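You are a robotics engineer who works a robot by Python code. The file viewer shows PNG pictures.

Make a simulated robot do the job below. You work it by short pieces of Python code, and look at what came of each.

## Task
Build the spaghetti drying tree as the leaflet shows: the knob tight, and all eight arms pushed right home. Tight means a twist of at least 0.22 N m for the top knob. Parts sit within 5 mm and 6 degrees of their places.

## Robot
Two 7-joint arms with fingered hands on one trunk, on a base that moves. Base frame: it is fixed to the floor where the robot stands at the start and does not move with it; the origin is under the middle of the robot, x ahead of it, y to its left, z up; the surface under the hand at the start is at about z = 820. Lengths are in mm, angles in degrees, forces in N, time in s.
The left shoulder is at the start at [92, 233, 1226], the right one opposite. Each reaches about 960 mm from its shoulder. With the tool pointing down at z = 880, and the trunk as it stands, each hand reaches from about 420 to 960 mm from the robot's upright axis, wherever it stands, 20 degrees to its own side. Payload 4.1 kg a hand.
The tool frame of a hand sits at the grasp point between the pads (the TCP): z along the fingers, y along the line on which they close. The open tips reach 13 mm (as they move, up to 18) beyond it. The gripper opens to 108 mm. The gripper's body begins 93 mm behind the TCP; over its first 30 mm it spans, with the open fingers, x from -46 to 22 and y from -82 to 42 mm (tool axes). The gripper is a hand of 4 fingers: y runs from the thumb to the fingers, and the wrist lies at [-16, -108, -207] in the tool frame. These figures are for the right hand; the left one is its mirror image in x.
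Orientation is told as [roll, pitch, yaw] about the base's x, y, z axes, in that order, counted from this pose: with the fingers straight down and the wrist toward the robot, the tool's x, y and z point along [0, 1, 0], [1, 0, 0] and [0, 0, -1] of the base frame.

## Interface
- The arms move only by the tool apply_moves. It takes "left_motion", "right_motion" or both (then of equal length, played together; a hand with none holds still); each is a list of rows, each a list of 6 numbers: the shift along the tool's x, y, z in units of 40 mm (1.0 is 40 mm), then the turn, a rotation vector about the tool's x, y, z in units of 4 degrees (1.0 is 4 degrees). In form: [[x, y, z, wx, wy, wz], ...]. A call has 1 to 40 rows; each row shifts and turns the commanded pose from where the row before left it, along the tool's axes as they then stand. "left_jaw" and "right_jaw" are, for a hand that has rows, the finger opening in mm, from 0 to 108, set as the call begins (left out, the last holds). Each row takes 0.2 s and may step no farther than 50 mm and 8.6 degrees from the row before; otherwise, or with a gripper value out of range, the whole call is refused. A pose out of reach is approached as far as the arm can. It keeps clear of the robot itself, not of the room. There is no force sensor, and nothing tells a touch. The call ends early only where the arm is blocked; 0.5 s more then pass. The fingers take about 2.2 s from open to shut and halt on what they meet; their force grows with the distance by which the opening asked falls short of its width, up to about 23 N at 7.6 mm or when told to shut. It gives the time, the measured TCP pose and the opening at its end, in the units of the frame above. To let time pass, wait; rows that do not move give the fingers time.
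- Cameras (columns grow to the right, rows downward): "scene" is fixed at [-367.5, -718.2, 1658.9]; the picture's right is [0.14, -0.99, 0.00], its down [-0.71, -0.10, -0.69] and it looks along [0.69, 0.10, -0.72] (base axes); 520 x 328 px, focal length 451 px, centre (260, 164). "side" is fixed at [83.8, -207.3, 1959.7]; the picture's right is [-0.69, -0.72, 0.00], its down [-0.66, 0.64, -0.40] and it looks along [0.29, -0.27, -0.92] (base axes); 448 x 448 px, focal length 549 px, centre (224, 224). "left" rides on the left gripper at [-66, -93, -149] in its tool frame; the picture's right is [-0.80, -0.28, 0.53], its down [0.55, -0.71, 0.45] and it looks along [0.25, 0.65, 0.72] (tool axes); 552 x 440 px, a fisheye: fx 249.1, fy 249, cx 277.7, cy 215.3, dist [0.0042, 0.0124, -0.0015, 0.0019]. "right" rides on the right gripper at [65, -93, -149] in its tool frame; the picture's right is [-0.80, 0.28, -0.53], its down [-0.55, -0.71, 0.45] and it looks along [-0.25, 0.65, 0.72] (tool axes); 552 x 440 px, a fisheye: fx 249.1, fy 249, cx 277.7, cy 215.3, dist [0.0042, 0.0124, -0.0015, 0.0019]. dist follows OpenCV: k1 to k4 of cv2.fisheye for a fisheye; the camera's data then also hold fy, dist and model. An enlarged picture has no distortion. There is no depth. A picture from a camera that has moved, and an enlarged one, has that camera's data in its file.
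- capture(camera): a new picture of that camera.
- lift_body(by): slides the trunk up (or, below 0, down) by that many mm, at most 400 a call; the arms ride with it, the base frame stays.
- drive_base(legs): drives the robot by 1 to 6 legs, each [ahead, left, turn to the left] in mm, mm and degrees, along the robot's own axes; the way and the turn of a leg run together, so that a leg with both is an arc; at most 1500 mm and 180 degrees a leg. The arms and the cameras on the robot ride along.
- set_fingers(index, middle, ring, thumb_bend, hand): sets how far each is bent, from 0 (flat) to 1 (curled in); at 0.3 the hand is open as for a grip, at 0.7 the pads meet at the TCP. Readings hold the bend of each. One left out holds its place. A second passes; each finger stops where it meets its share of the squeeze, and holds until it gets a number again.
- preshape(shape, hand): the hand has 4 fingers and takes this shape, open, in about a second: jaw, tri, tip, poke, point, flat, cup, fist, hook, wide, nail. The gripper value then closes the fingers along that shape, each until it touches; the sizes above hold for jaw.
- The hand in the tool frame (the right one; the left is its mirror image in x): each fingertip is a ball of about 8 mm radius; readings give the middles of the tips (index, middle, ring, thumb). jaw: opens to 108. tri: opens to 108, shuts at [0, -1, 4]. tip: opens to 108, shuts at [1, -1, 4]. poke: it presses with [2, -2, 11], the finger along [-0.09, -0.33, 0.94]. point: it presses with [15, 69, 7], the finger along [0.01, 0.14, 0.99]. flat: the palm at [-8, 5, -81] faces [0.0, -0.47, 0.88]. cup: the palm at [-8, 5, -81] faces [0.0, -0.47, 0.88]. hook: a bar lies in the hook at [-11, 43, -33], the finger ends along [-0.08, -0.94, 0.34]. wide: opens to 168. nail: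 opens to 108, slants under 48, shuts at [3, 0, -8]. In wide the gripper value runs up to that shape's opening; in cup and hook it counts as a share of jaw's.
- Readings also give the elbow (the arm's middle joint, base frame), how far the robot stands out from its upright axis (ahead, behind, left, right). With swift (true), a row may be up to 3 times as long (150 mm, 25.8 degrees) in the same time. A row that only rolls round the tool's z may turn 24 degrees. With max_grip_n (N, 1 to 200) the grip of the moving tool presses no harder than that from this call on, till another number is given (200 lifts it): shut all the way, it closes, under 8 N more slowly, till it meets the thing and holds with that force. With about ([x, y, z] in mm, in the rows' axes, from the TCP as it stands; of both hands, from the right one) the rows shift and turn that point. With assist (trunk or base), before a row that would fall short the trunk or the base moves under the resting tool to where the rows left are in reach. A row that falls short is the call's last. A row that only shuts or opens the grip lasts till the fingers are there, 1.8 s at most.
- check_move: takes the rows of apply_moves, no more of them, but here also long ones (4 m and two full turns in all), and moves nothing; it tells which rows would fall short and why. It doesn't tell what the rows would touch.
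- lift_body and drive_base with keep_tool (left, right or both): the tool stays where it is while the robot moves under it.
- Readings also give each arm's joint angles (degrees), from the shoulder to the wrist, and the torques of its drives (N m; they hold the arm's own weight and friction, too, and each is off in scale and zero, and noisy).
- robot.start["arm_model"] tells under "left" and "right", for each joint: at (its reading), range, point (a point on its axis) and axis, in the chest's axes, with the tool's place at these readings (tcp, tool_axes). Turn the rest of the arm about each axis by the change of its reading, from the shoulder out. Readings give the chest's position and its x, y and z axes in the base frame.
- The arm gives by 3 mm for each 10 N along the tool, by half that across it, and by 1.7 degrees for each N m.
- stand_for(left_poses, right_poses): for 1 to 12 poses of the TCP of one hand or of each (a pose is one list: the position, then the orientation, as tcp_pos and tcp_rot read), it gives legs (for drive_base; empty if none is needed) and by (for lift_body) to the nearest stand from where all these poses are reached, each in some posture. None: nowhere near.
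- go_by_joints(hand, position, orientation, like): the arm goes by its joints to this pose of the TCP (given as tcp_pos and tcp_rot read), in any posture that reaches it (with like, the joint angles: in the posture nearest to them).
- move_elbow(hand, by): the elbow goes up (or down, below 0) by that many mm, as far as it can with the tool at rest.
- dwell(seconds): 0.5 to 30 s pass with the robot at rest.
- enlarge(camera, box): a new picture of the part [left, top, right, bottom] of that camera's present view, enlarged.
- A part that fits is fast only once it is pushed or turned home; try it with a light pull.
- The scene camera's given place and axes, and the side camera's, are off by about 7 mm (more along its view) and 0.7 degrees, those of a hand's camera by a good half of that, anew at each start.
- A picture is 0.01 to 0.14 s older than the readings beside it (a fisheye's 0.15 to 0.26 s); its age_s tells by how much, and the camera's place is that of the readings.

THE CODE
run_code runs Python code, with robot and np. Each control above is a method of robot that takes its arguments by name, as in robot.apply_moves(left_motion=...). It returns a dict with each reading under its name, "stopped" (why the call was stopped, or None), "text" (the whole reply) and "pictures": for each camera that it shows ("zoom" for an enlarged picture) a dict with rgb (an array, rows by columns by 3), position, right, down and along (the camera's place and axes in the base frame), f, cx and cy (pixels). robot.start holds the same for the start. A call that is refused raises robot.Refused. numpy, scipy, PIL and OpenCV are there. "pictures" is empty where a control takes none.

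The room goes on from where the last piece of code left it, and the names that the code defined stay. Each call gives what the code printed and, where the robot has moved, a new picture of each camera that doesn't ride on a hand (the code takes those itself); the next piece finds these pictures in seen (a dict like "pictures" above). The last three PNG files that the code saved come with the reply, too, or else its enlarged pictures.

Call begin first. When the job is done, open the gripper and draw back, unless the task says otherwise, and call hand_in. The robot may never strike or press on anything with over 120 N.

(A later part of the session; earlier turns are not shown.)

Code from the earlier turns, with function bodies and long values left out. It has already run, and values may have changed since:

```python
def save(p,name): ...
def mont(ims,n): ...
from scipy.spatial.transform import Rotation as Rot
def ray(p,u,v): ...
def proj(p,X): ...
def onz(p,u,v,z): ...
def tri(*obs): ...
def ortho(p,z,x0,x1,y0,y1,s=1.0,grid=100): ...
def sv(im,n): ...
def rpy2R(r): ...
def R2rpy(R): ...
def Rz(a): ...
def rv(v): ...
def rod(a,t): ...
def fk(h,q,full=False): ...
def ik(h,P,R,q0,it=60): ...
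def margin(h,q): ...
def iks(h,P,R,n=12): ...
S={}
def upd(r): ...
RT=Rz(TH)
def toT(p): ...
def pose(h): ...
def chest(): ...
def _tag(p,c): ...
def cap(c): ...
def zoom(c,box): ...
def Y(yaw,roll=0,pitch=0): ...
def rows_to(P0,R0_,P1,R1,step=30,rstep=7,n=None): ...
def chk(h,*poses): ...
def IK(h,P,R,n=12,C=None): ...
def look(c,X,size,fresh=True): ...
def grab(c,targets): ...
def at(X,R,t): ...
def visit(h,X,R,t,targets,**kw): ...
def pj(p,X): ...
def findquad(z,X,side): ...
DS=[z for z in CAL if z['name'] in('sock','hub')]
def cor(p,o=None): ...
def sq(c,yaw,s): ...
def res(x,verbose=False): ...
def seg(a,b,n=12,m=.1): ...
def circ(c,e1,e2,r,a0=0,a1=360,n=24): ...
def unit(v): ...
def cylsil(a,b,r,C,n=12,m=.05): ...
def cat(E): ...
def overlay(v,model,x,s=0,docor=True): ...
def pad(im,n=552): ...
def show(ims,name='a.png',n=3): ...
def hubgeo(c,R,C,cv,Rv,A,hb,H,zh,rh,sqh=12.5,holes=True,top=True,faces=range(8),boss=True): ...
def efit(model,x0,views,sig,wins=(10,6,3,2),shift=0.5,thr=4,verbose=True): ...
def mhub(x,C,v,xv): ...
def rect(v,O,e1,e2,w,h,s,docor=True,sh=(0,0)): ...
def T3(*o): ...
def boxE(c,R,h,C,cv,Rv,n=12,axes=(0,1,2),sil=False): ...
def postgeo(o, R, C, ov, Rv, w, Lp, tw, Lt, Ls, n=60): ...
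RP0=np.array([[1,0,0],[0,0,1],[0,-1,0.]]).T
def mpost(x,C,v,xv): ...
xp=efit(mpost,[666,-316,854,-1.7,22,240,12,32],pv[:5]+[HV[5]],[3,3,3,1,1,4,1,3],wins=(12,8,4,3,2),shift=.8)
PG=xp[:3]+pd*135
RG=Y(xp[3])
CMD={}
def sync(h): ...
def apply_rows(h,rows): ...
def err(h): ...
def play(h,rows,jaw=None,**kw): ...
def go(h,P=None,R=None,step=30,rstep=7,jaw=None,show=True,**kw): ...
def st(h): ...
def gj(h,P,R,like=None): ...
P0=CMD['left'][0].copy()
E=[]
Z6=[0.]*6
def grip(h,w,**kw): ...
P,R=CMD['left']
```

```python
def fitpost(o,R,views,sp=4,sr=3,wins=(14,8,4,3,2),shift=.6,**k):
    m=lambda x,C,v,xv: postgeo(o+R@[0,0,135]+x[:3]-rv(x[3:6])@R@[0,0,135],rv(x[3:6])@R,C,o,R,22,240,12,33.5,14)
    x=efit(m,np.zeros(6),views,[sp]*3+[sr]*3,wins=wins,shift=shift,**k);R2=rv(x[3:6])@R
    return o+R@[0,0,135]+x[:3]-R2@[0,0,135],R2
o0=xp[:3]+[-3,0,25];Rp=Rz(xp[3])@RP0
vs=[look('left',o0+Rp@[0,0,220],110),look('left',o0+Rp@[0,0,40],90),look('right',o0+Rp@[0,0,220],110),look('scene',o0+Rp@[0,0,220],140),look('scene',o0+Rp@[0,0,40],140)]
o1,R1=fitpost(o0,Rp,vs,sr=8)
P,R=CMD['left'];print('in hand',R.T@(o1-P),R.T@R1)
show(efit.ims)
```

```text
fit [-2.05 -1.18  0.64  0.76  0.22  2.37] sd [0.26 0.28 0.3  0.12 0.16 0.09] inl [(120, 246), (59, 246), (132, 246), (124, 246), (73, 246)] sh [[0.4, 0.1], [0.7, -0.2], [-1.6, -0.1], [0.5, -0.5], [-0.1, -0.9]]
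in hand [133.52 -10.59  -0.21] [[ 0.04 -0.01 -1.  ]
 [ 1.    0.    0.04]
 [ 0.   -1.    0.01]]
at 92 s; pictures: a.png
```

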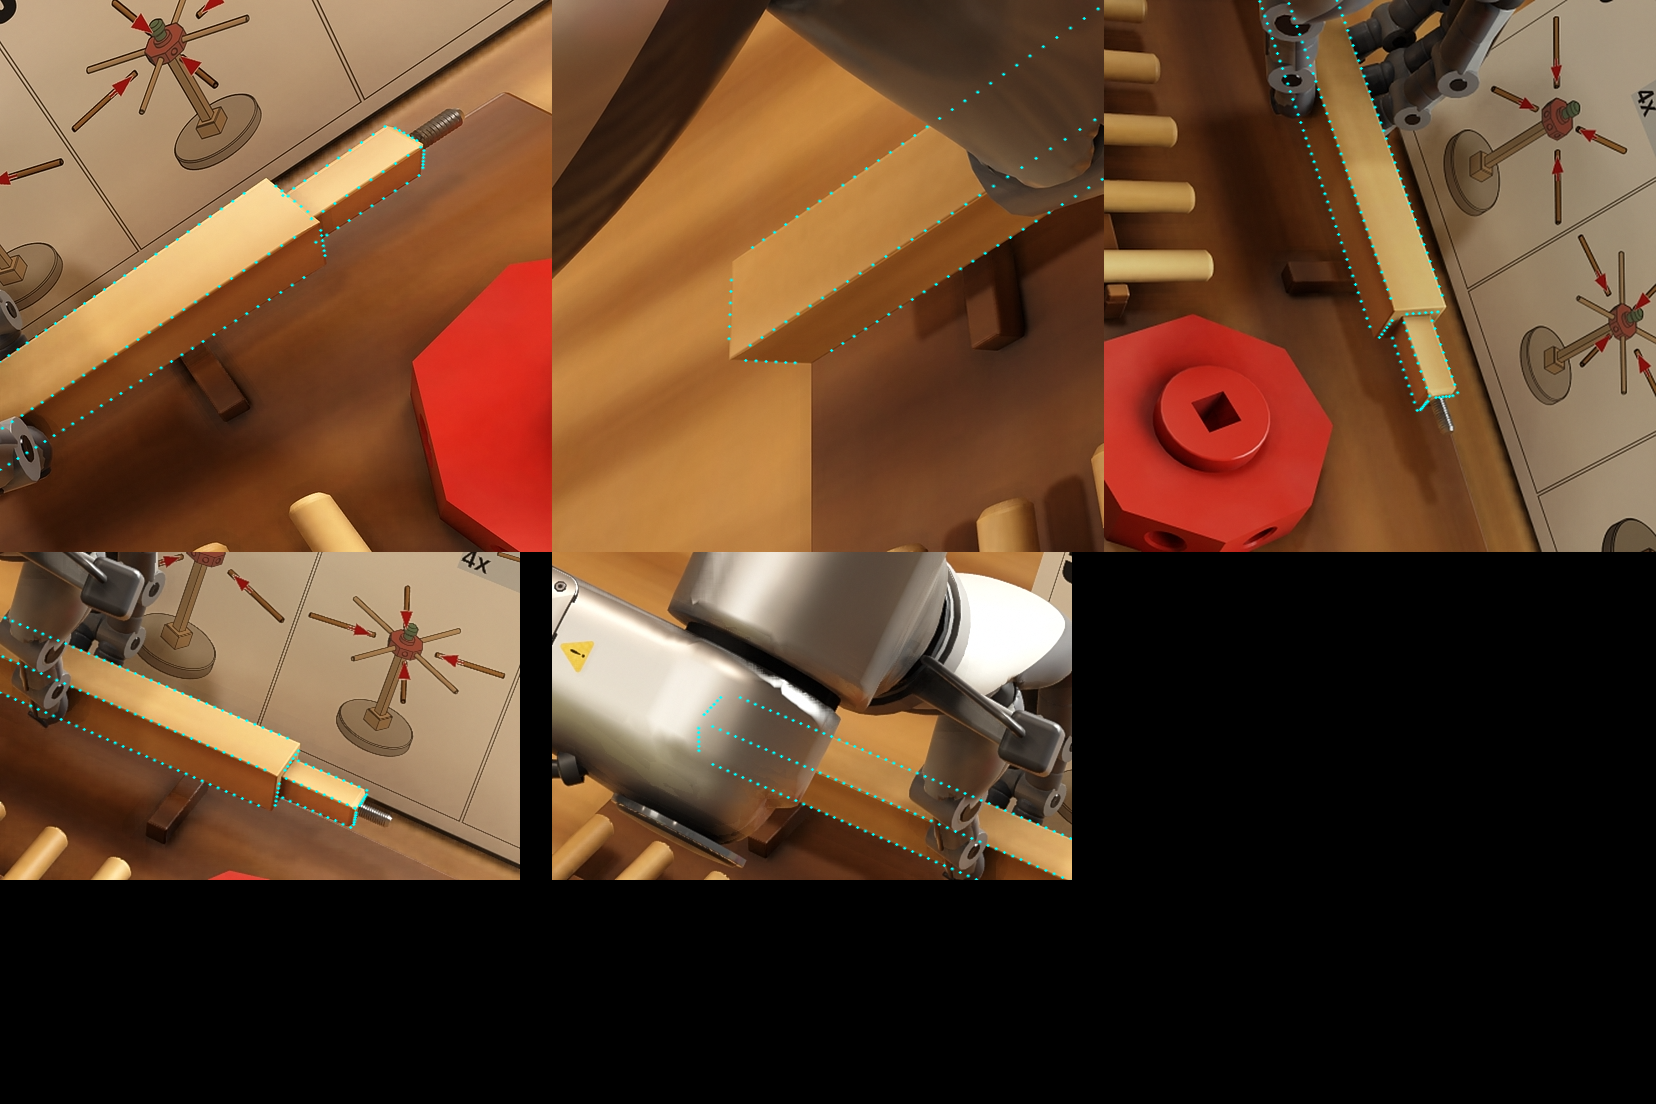

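```python
P,R=CMD['left'];postH=(R.T@(o1-P),R.T@R1)
go('left',[640,-440,960],step=20)
go('left',[600,-300,1060],step=30)
SO=np.array([593.7,-30.2,888.4]);RS=Rz(-0.4)
def hand_for(o,Ro,H): 
    R=Ro@H[1].T;return o-R@H[0],R
Pa,Ra=hand_for(SO+[0,0,50],RS,postH);print(Pa,R2rpy(Ra))
print(chk('left',([600,-150,1090],Y(0,-45)),(Pa,Ra),(Pa-[0,0,90],Ra)))
```

```text
left P [ 638.8 -441.2  960.8] rpy [-0.1 -0.3 -1.9] err [-1.22 -1.24  0.8  -0.11 -0.3   0.03] w 13.8 q [ 67.  16. -78.  95.  29. -86.  92.] elb [ 453.  -85. 1168.]
left P [ 599.8 -299.7 1059.3] rpy [-0.4  0.2 -1.8] err [-0.16  0.34 -0.7  -0.39  0.21  0.13] w 13.4 q [ 65.  38. -69. 124.  37. -96.  90.] elb [ 438.   52. 1207.]
[ 598.76  -28.67 1072.24] [-90.76  -2.37  -0.14]
every row is in reach
left fingertips at the last pose, as now bent (base frame): [[552.0, -264.0, 992.0], [553.0, -264.0, 975.0], [555.0, -261.0, 956.0], [523.0, -251.0, 982.0]]
at 95 s; pictures: scene, side
```

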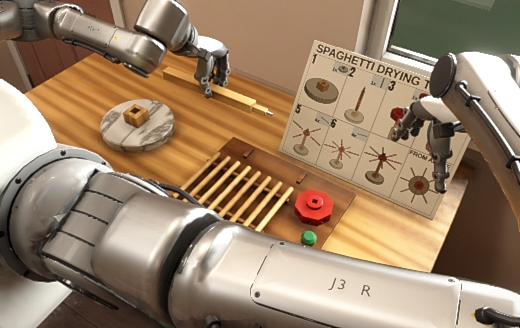

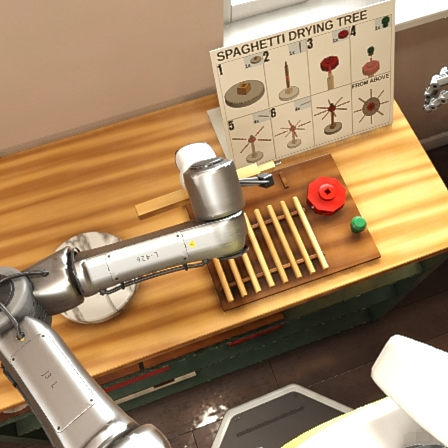

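```python
go('left',[600,-150,1090],Y(0,-45),step=25,rstep=5)
go('left',Pa+[0,0,10],Ra,step=25,rstep=5)
Rw=Y(50,0,-20);Pw=at(SO,Rw,[170,130,90]);print(Pw);print(chk('right',([600,-450,1100],Y(50)),(Pw,Rw)))
```

```text
left P [ 599.6 -149.  1088.3] rpy [-45.    0.1  -0.1] err [-0.44  1.   -1.7   0.    0.1  -0.1 ] w 13.5 q [ 32.  70. -43. 129.  50. -38.  86.] elb [ 242.  249. 1203.]
left P [ 597.3  -26.8 1081. ] rpy [-91.   -2.4   0.2] err [-1.42  1.82 -1.24 -0.24 -0.03  0.33] w 13.5 q [  6.  53.  -2. 101. 136. -41.  12.] elb [ 148.  220. 1081.]
[ 625.62 -256.63  928.51]
every row is in reach
right fingertips at the last pose, as now bent (base frame): [[527.0, -439.0, 944.0], [537.0, -455.0, 944.0], [544.0, -472.0, 948.0], [433.0, -507.0, 904.0]]
at 101 s; pictures: scene, side
```

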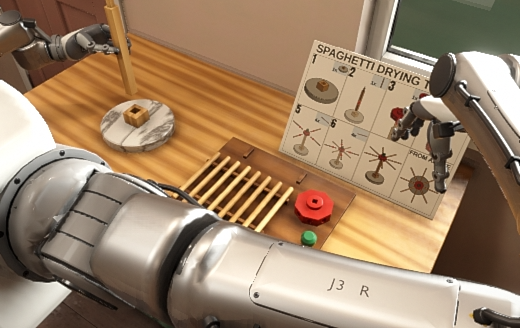

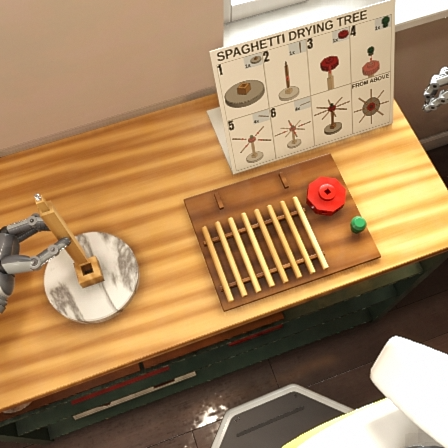

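```python
Rw=Y(60,0,-20);Pw=np.array([670,-190,985.]);print(chk('right',([600,-450,1100],Y(50)),(Pw,Rw)))
go('right',[600,-450,1120],Y(50),step=40);go('right',Pw,Rw,step=30)
Pa,Ra=hand_for(SO+[0,0,15],RS,postH);go('left',Pa,Ra,step=15)
def sockE(c,R,C,cv,outer=True):
    s=sq([0,0,0],0,22.5);E=[seg(c+R@s[k],c+R@s[(k+1)%4],10,.12) for k in range(4)]
    return E
def meas_post(o,R,size=110,cams=('left','right','scene','side'),extra=True):
    vs=[look(c,o+[0,0,10],size) for c in cams]
    if extra: vs+=[look('left',o+[0,0,230],110),look('right',o+[0,0,220],120)]
    def m(x,C,v,xv): return postgeo(o+x[:3],rv(x[3:6])@R,C,o,R,22,240,12,33.5,14)+sockE(SO+x[6:9],RS,C,SO)
    x=efit(m,np.zeros(9),vs,[4,4,4,2,2,2,.5,.5,.7],wins=(12,7,4,3,2),shift=.8)
    print('foot rel. to socket',(o+x[:3]-SO-x[6:9]).round(2),'rot',Rot.from_matrix(rv(x[3:6])@R@RS.T).as_rotvec(degrees=True).round(2))
    return o+x[:3]-x[6:9],rv(x[3:6])@R
o1,R1=meas_post(SO+[0,0,15],RS);show(efit.ims)
```

```text
every row is in reach
right fingertips at the last pose, as now bent (base frame): [[587.0, -386.0, 1000.0], [599.0, -400.0, 1001.0], [609.0, -416.0, 1005.0], [505.0, -469.0, 961.0]]
right P [ 596.1 -449.4 1119.9] rpy [-0.3  0.3 50.2] err [-3.85  0.63 -0.1  -0.42 -0.04  0.2 ] w 107.9 q [ 55.  55. -44. 126.  68. -73.  26.] elb [ 370. -821. 1219.]
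right P [ 667.4 -188.7  982.9] rpy [ -0.3 -19.4  60.1] err [-2.6   1.34 -2.1  -0.66  0.05 -0.  ] w 107.9 q [ 50.  20. -57.  95.  40. -45.  16.] elb [ 401. -627. 1086.]
left P [ 599.5  -28.6 1037.1] rpy [-91.1  -2.5   0.1] err [ 0.7   0.1  -0.14 -0.34 -0.13  0.23] w 13.6 q [  6.  48.  -3.  96. 135. -45.   7.] elb [ 150.  197. 1054.]
fit [ 3.56 -2.65 -0.04 -0.5  -1.06 -0.73  0.23  0.77 -1.15] sd [0.25 0.31 0.28 0.03 0.04 0.11 0.25 0.3  0.3 ] inl [(65, 286), (95, 286), (113, 286), (160, 268), (96, 286), (98, 286)] sh [[-1.7, 1.6], [1.0, -0.1], [0.3, -0.7], [0.8, -0.5], [-0.7, 0.4], [1.0, -0.1]]
foot rel. to socket [ 3.33 -3.42 16.11] rot [-0.5  -1.06 -0.73]
at 108 s; pictures: scene, side, a.png
```

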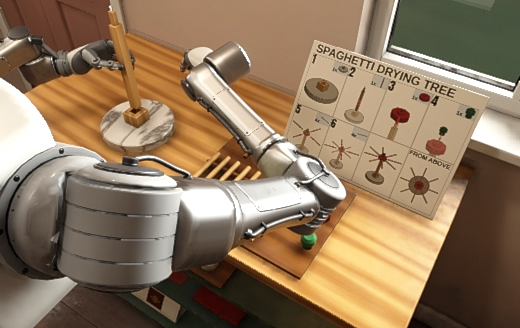

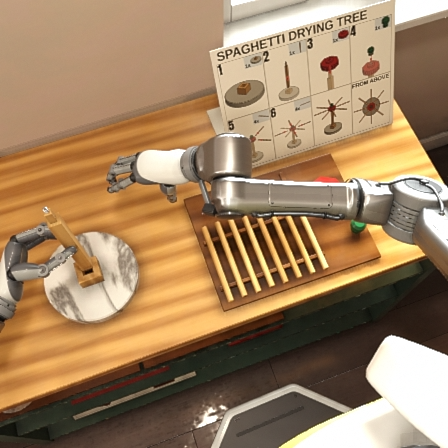

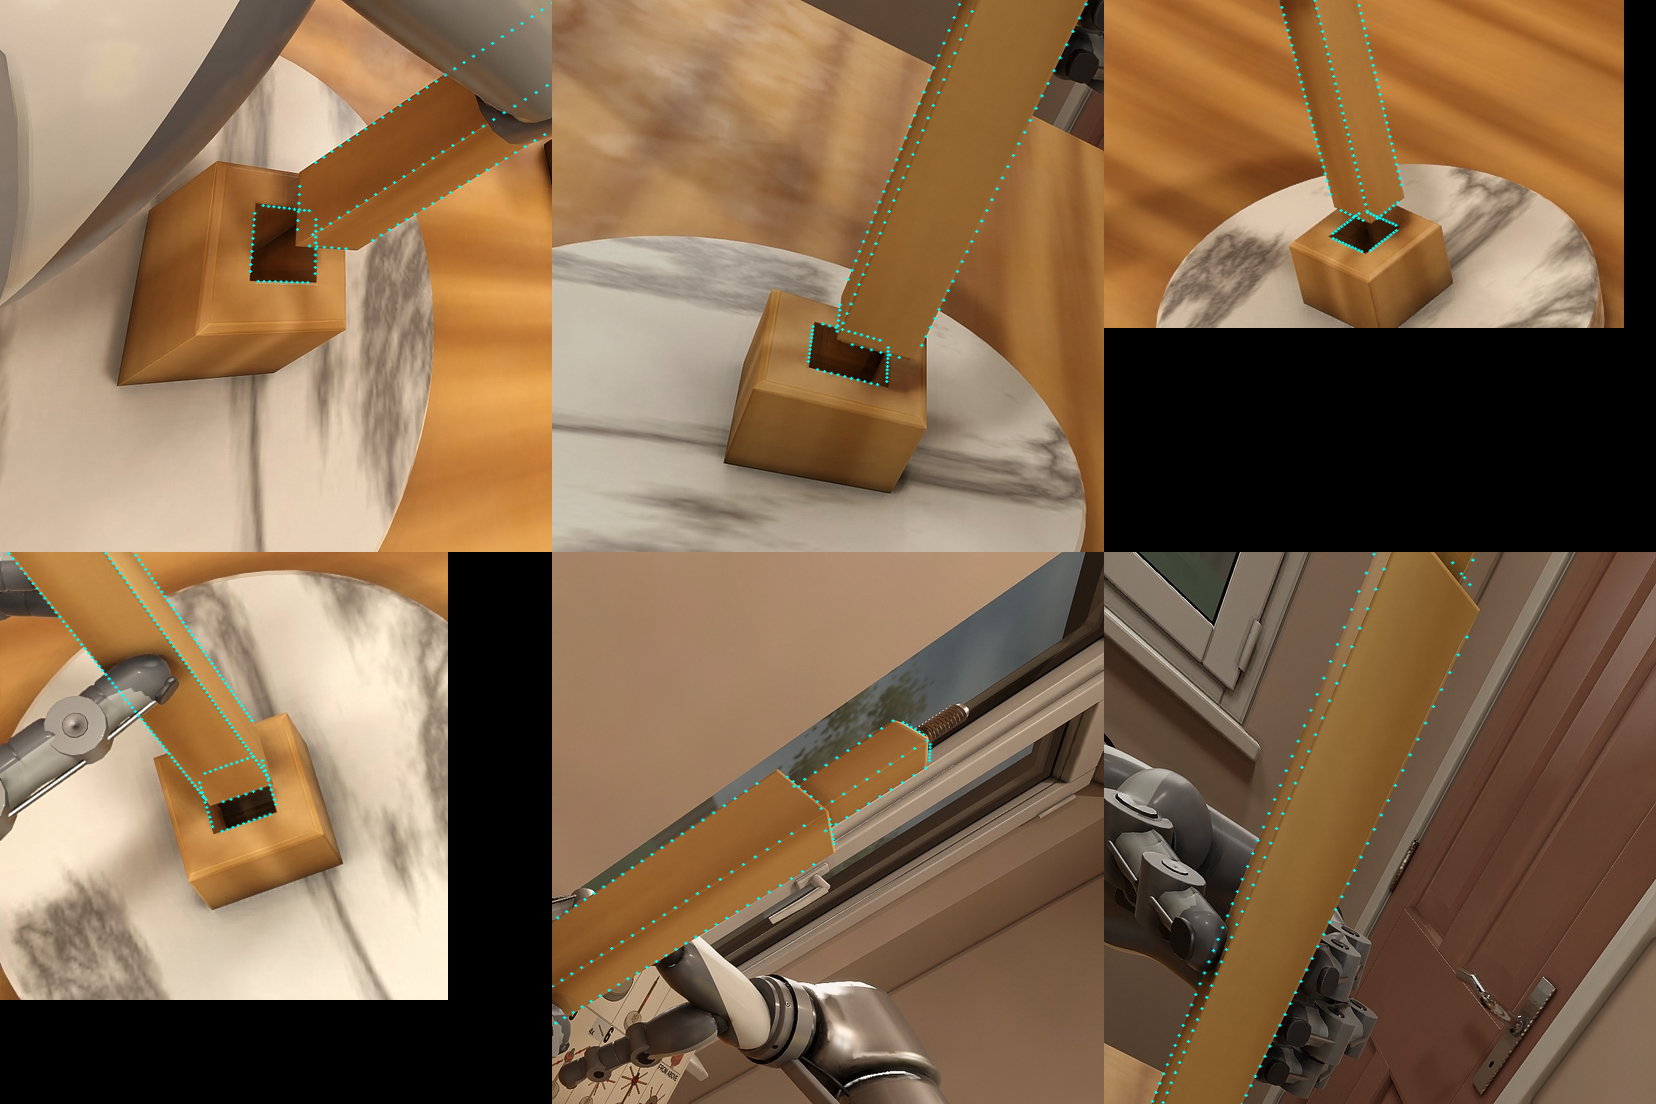

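```python
def moveobj(h,o,R,o2,R2,**k):
    P,Rc=CMD[h];D=R2@R.T;return go(h,o2+D@(P-o),D@Rc,**k)
moveobj('left',o1,R1,SO+[0,0,5],RS,step=5)
upd(robot.dwell(seconds=.5))
o1,R1=meas_post(SO+[0,0,5],RS,size=80);show(efit.ims[:4],n=2)
```

```text
left P [ 599.4  -26.6 1024.2] rpy [-90.5  -1.2   0.6] err [ 1.6  -0.27 -1.91 -0.25  0.11  0.02] w 13.6 q [  6.  49.  -3.  96. 134. -44.   8.] elb [ 145.  198. 1053.]
fit [ 0.05  0.48 -3.58  0.08  0.19 -0.19  0.19  0.38  1.6 ] sd [0.25 0.3  0.27 0.03 0.03 0.1  0.24 0.3  0.28] inl [(69, 286), (103, 286), (109, 286), (169, 268), (91, 286), (111, 286)] sh [[-1.4, 0.9], [0.7, 1.2], [0.3, 1.2], [0.8, 0.5], [0.7, -0.8], [2.0, -1.5]]
foot rel. to socket [-0.14  0.1  -0.18] rot [ 0.08  0.19 -0.19]
at 110 s; pictures: scene, side, a.png
```

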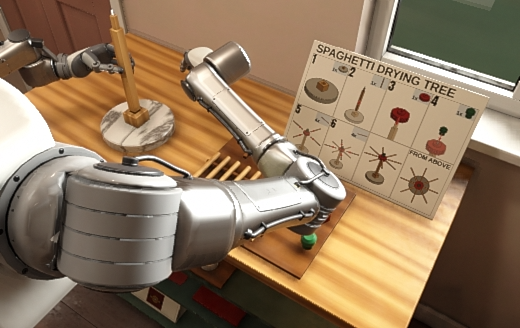

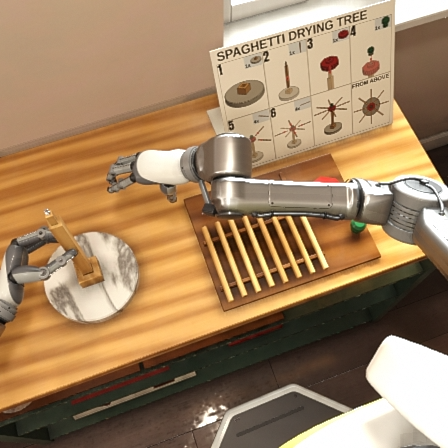

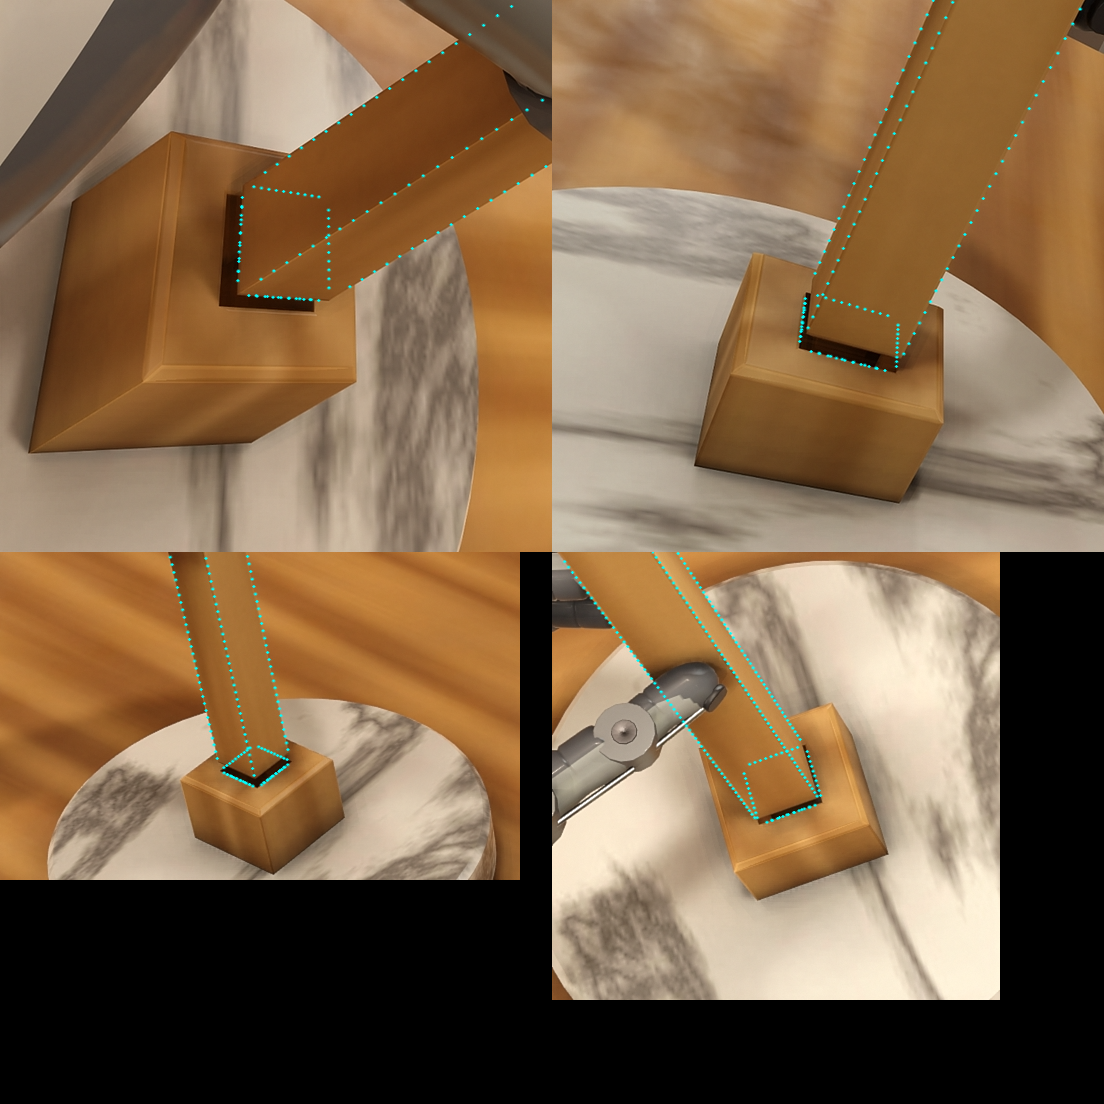

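```python
def blockE(c,R,C,cv,w,h,ch):
    E=[]
    for k in range(4):
        Q=R@Rz(90*k);Q2=R@Rz(90*k+90);v1=Q[:,0]@(C-cv)-25>8;v2=Q2[:,0]@(C-cv)-25>8
        if v1: E.append(seg(c+Q@[w/2,-w/2,-h],c+Q@[w/2,w/2,-h],12))
        if v1!=v2: E.append(seg(c+Q@[w/2,w/2,-h],c+Q@[w/2,w/2,-ch],12))
    return E
SV=[z for z in DS if z['name']=='sock']
m=lambda x,C,v,xv: sockE(x[:3],Rz(x[3]),C,SO)+blockE(x[:3],Rz(x[3]),C,SO,x[4],x[5],2)
xs=efit(m,[*SO,-.4,47,36],SV,[1,1,1,1,4,4],wins=(14,8,4,3,2),shift=.8)
show(efit.ims[:9])
```

```text
fit [593.62 -30.11 888.55  -0.46  47.85  36.1 ] sd [0.18 0.17 0.3  0.06 0.05 0.08] inl [(88, 88), (88, 88), (88, 88), (88, 88), (84, 88), (75, 76), (88, 88), (88, 88), (82, 88), (76, 76), (88, 88), (79, 88)] sh [[0.2, -0.1], [1.2, 0.0], [0.3, -0.1], [0.2, 0.3], [0.6, -1.3], [-1.0, 1.1], [1.0, 0.9], [-0.1, 1.4], [-1.3, -1.0], [0.2, 0.5], [0.5, -0.4], [-0.8, -0.8]]
at 110 s; pictures: a.png
```

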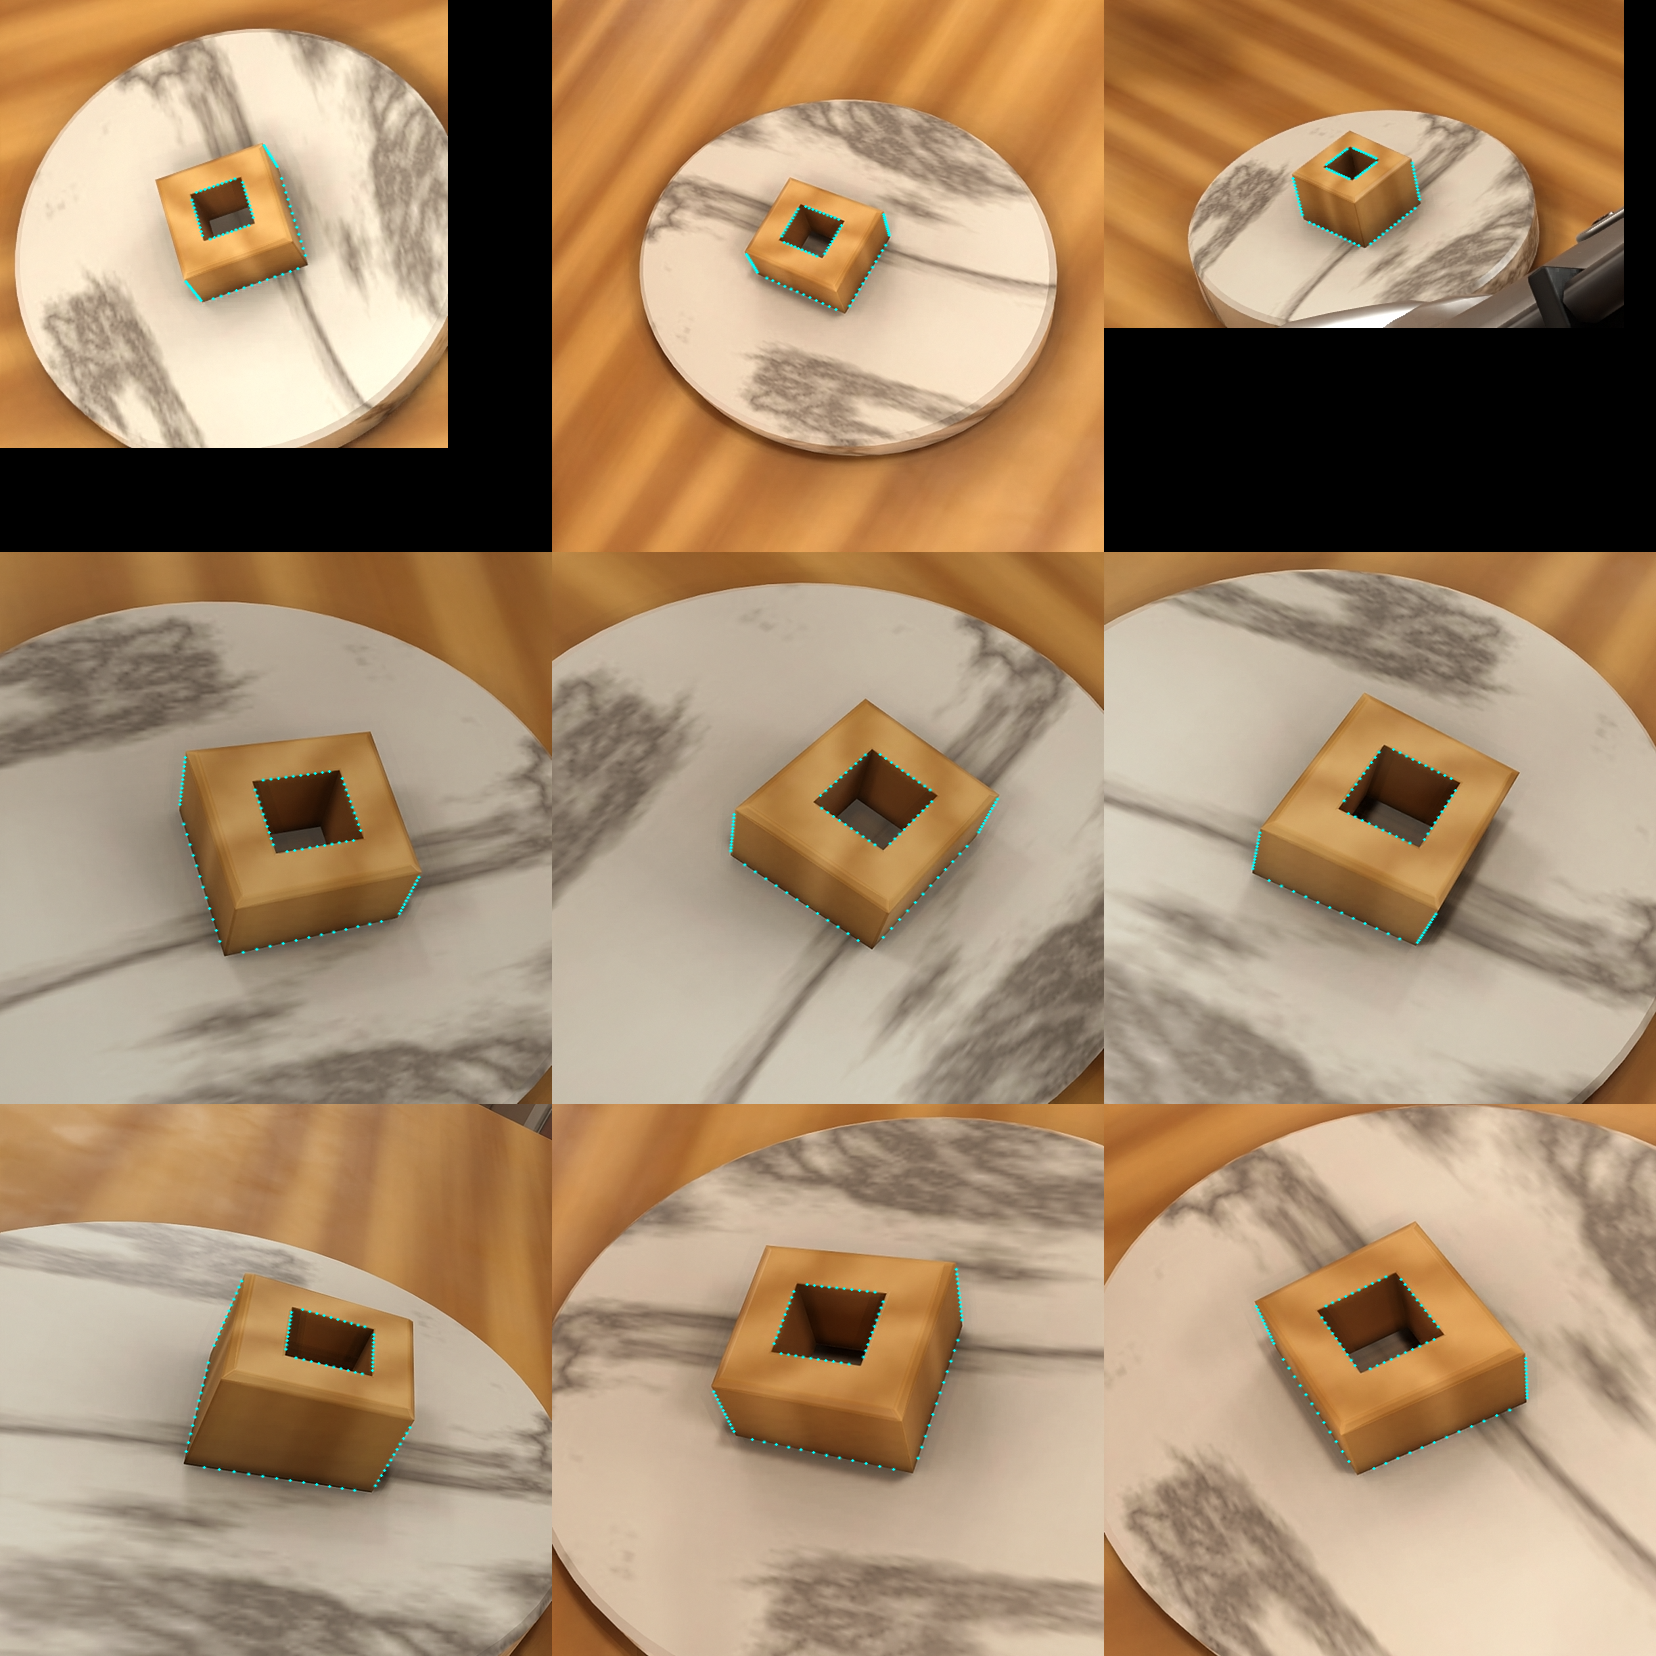

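```python
def shifted(views,X):
    out=[]
    for v,s in zip(views,efit.sh):
        c=cor(v);pp=((np.array(X)-c['position'])@c['along'])/c['f'];q=dict(v);q['cx']=v['cx']+s[0]/pp;q['cy']=v['cy']+s[1]/pp;out.append(q)
    return out
def meas_post(o,R,size=90,cams=('left','right','scene','side')):
    vs=[look(c,SO,size) for c in cams]
    efit(lambda x,C,v,xv: blockE(SO+x[:3],RS,C,SO,47.85,36.1,2),np.zeros(3),vs,[.01]*3,wins=(12,6,3,2),shift=2)
    vs=shifted(vs,SO-[0,0,20])
    def m(x,C,v,xv): return postgeo(o+x[:3],rv(x[3:6])@R,C,o,R,22,240,12,33.5,14)+blockE(SO,RS,C,SO,47.85,36.1,2)
    x=efit(m,np.zeros(6),vs,[3,3,3,2,2,2],wins=(6,4,3,2),shift=.3)
    print('foot rel. to socket',(o+x[:3]-SO).round(2),'rot',Rot.from_matrix(rv(x[3:6])@R@RS.T).as_rotvec(degrees=True).round(2))
    return o+x[:3],rv(x[3:6])@R
o1,R1=meas_post(SO+[0,0,4],RS);show(efit.ims,n=2)
```

```text
fit [-0.  0. -0.] sd [0.01 0.01 0.01] inl [(20, 48), (48, 48), (48, 48), (48, 48)] sh [[-5.3, 3.4], [1.7, 0.3], [0.2, -0.2], [0.2, -0.1]]
fit [-0.04  0.35  0.76  0.09  0.21 -0.12] sd [0.06 0.08 0.15 0.04 0.06 0.13] inl [(66, 294), (116, 294), (120, 294), (187, 276)] sh [[-0.3, 0.0], [0.0, 0.0], [-0.1, -0.0], [0.1, -0.0]]
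foot rel. to socket [-0.04  0.35  4.76] rot [ 0.09  0.21 -0.12]
at 110 s; pictures: a.png
```

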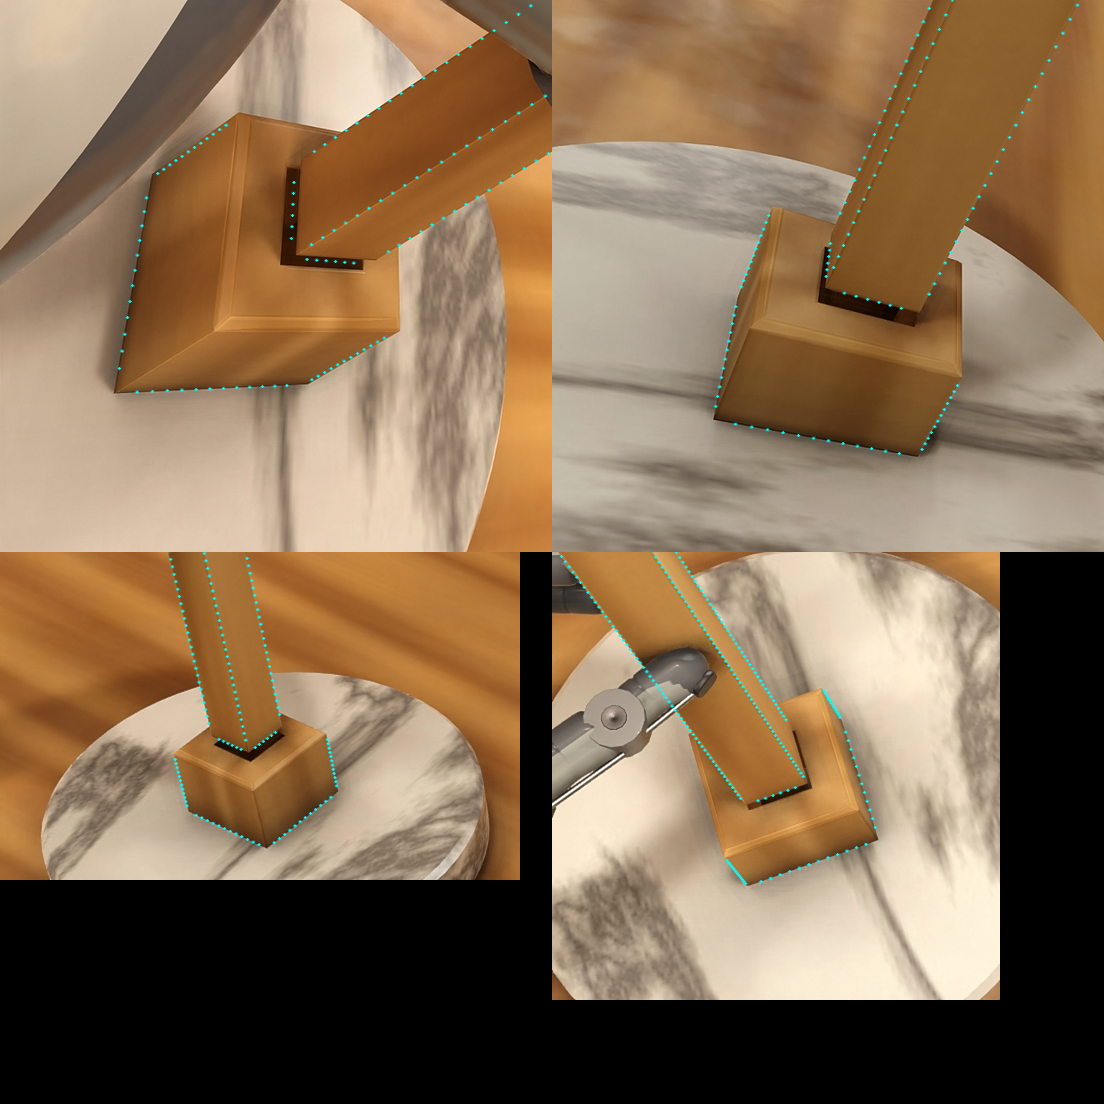

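```python
def tq(h,n=10):
    T=[]
    for i in range(n):
        upd(robot.dwell(seconds=.5));T.append(S[h+'_joint torques'])
    return np.mean(T,0),np.std(T,0)
t0_,s0=tq('left');print(t0_,s0)
moveobj('left',o1,R1,SO+[0,0,2],RS,step=2)
go('left',CMD['left'][0]-[0,0,10],step=1.5)
print(S['left_fingertips'],tq('left')[0]-t0_)
show([look(c,SO,90) for c in('left','right','scene')])
```

```text
[10.23 16.85  7.45  7.82  1.25  0.57 -0.23] [0.45 0.38 0.46 0.28 0.06 0.04 0.06]
left P [ 597.9  -26.3 1021.3] rpy [-90.5  -1.2   0.5] err [ 0.5   0.19 -2.06 -0.16  0.32 -0.2 ] w 13.7 q [  6.  49.  -4.  95. 135. -45.   7.] elb [ 146.  198. 1054.]
left P [ 597.4  -27.6 1012.6] rpy [-90.5  -1.2   0.5] err [ 0.05 -1.08 -0.76 -0.16  0.32 -0.2 ] w 13.6 q [  6.  48.  -4.  94. 134. -45.   6.] elb [ 145.  193. 1050.]
[[-8.9, 12.1, 4.4], [9.6, 11.9, 3.9], [27.7, 12.5, 0.2], [1.9, -19.9, 3.5]] [ 0.1  -0.08 -0.12  0.06  0.07 -0.07  0.  ]
at 123 s; pictures: scene, side, a.png
```

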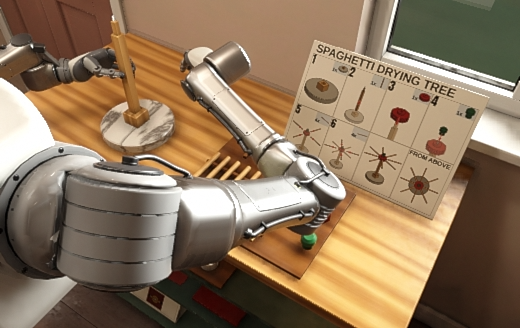

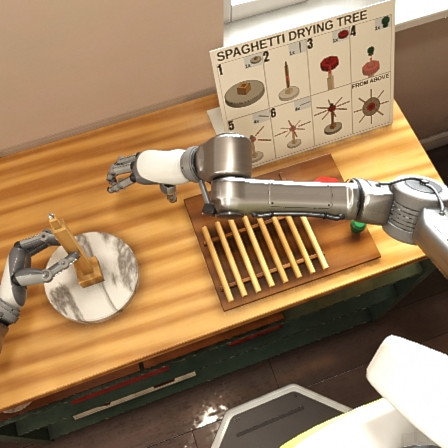

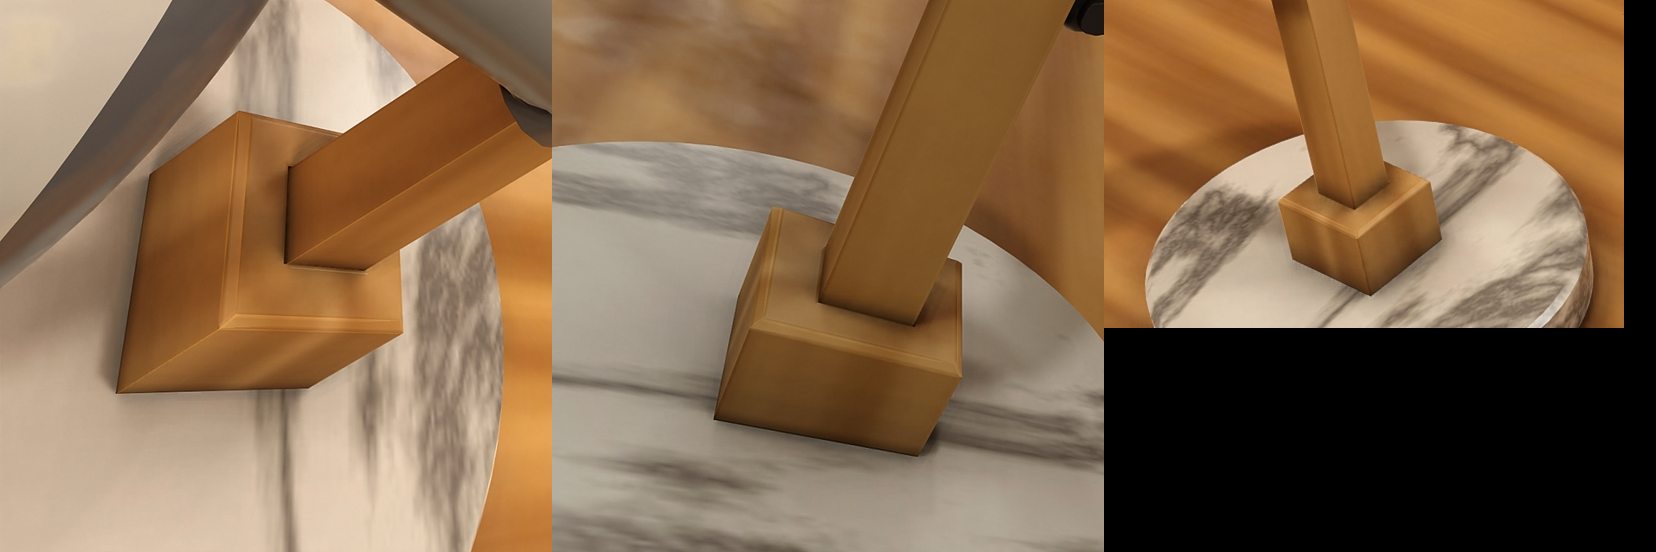

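```python
SIGT=np.array([.45,.4,.45,.3,.06,.05,.05])
def force(h,dt,pt=None,mom=False):
    C,RC=chest();p,r,pts,axs=fk(h,S[h+'_joint angles'],True);p=RC@p+C;pts=pts@RC.T+C;axs=axs@RC.T
    if pt is not None: p=p+(np.array(pt)-pose(h)[0])
    J=np.hstack([np.cross(axs,(p-pts)/1000),axs]);A=-J/SIGT[:,None]
    pw=np.diag([1/50]*3+[1/(2 if mom else .15)]*3)
    return np.linalg.lstsq(np.vstack([A,pw]),np.r_[dt/SIGT,np.zeros(6)],rcond=None)[0]
Pin=CMD['left'][0].copy()
for d in (10,18,23,26,29,32):
    go('left',Pin-[0,0,d],step=2,show=False)
    T=tq('left',5)[0];F=force('left',T-t0_);print(8+d,err('left').round(1),F.round(1),S['left_fingertips'][0],S['left_fingertips'][3])
    if np.linalg.norm(F[:3])>25: break
def post_top():
    vs=[look(c,SO+[0,0,220],110) for c in('right','scene','side','left')]
    o=SO-[0,0,35]
    def m(x,C,v,xv): return postgeo(o+x[:3],rv(x[3:6])@RS,C,o,RS,22,240,12,33.5,14)
    x=efit(m,np.zeros(6),vs,[.5,.5,5,1,1,1],wins=(12,6,4,3,2),shift=1);print('foot depth',(o+x[:3]-SO).round(2))
post_top();show(efit.ims,n=2)
```

```text
18 [-0.1 -0.7 -1.9 -0.2  0.3 -0.2] [ 0.8  0.2 -0.3 -0.   0.  -0. ] [-9.5, 11.0, 4.2] [1.9, -19.9, 3.5]
26 [ 0.   0.  -2.7 -0.2  0.3 -0.2] [ 0.4  0.6 -0.5 -0.   0.  -0. ] [-9.5, 11.0, 4.2] [1.9, -19.9, 3.5]
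31 [ 0.8 -1.3 -2.1 -0.2  0.3 -0.2] [ 0.3  1.5 -0.1  0.1 -0.  -0. ] [-8.9, 12.1, 3.9] [1.9, -19.9, 3.5]
34 [ 0.9  0.  -1.8 -0.2  0.3 -0.2] [ 0.7  0.9 -0.3  0.  -0.  -0. ] [-8.9, 12.1, 3.9] [1.9, -19.9, 3.5]
37 [-0.4 -0.1  0.4 -0.3  0.1  0. ] [0.7 2.1 5.5 0.  0.  0. ] [-8.9, 12.1, 3.9] [1.9, -19.9, 3.5]
40 [ 0.1 -1.6  2.5 -0.4  0.3 -0.1] [ 0.1  3.1 13.  -0.1 -0.   0. ] [-8.2, 12.0, 3.7] [1.9, -19.9, 3.5]
fit [ 0.03  0.37 -0.92  0.57 -0.22 -0.14] sd [0.36 0.36 0.36 0.03 0.05 0.13] inl [(107, 240), (56, 246), (153, 228), (77, 246)] sh [[-0.3, 1.0], [-0.7, -1.7], [0.5, 0.1], [-0.3, -1.1]]
foot depth [  0.03   0.37 -35.92]
at 145 s; pictures: scene, side, a.png
```

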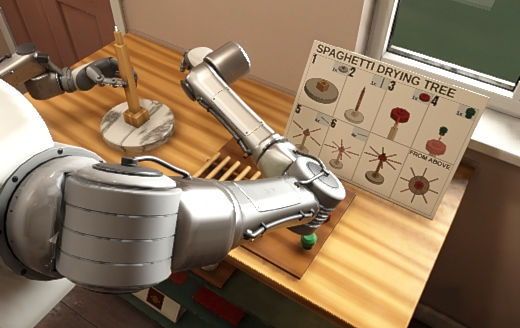

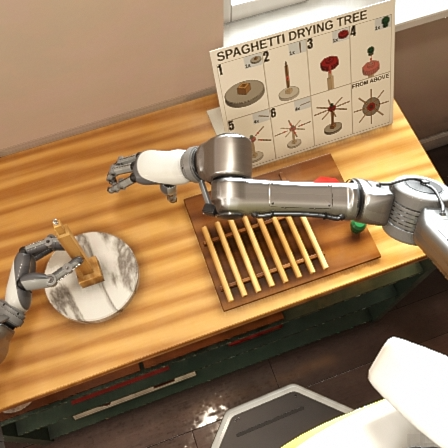

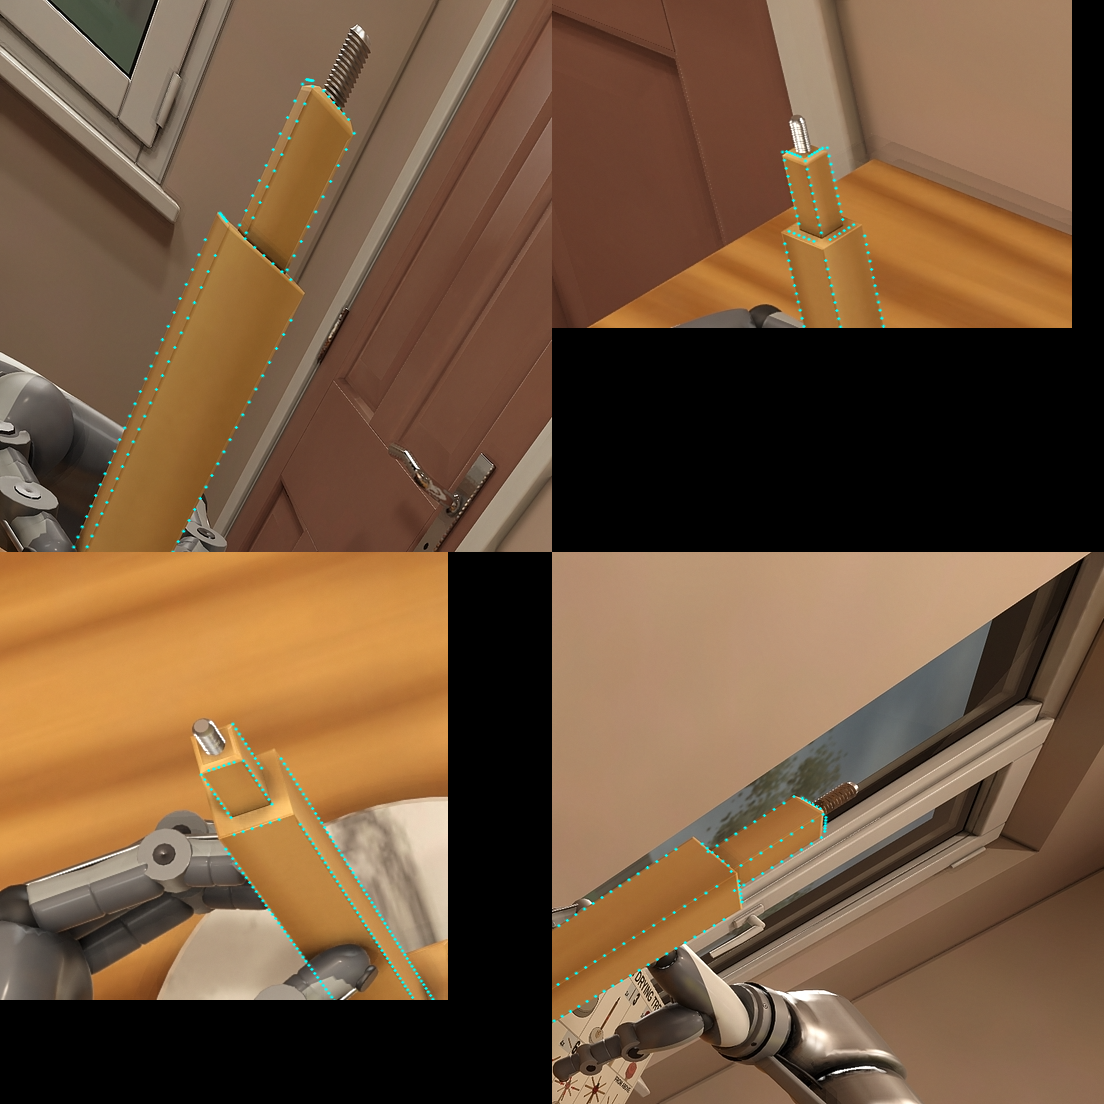

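```python
for d in (35,37,29,27):
    go('left',Pin-[0,0,d],step=2,show=False)
    T=tq('left',5)[0];F=force('left',T-t0_);print(8+d,err('left').round(1),F.round(1))
post_top()
grip('left',60)
post_top()
st('left')
```

```text
43 [ 0.7 -0.3  4.6 -0.5  0.3 -0.1] [-0.4  2.8 16.1 -0.1  0.  -0. ]
45 [ 0.5 -0.5  5.8 -0.5  0.2 -0.1] [-1.   3.9 18.5 -0.   0.   0. ]
37 [ 0.9 -0.8 -1.2 -0.1  0.3 -0.1] [-0.1  1.3  0.   0.   0.  -0. ]
35 [ 0.  -0.4 -1.7 -0.1  0.3 -0.1] [ 0.4  0.8 -0.   0.   0.1  0. ]
fit [ 0.01  0.19  0.56  0.31 -0.72  0.28] sd [0.36 0.36 0.35 0.03 0.05 0.13] inl [(113, 240), (72, 246), (161, 228), (89, 246)] sh [[-0.1, 0.1], [-0.1, -0.3], [-0.2, -0.5], [-0.7, -1.2]]
foot depth [  0.01   0.19 -34.44]
left w 59.0 [[-9.0, 37.8, 4.5], [10.2, 37.5, 4.5], [27.6, 38.2, -0.1], [4.6, -37.7, 2.8]] [0.48, 0.48, 0.48, 0.5]
fit [ 0.05  0.22 -1.4  -0.02 -0.22 -0.47] sd [0.36 0.36 0.36 0.03 0.05 0.13] inl [(112, 240), (72, 246), (162, 228), (73, 246)] sh [[-0.2, 0.2], [-0.0, -0.2], [-0.0, -0.6], [-0.7, -1.1]]
foot depth [  0.05   0.22 -36.4 ]
left P [597.4 -27.  984.9] rpy [-90.4  -1.2   0.6] err [ 0.04 -0.54 -1.46 -0.06  0.32 -0.09] w 59.0 q [  6.  45.  -3.  90. 133. -48.   3.] elb [ 149.  177. 1036.]
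at 161 s; pictures: scene, side, 366_zoom.png, 368_zoom.png, 370_zoom.png
```

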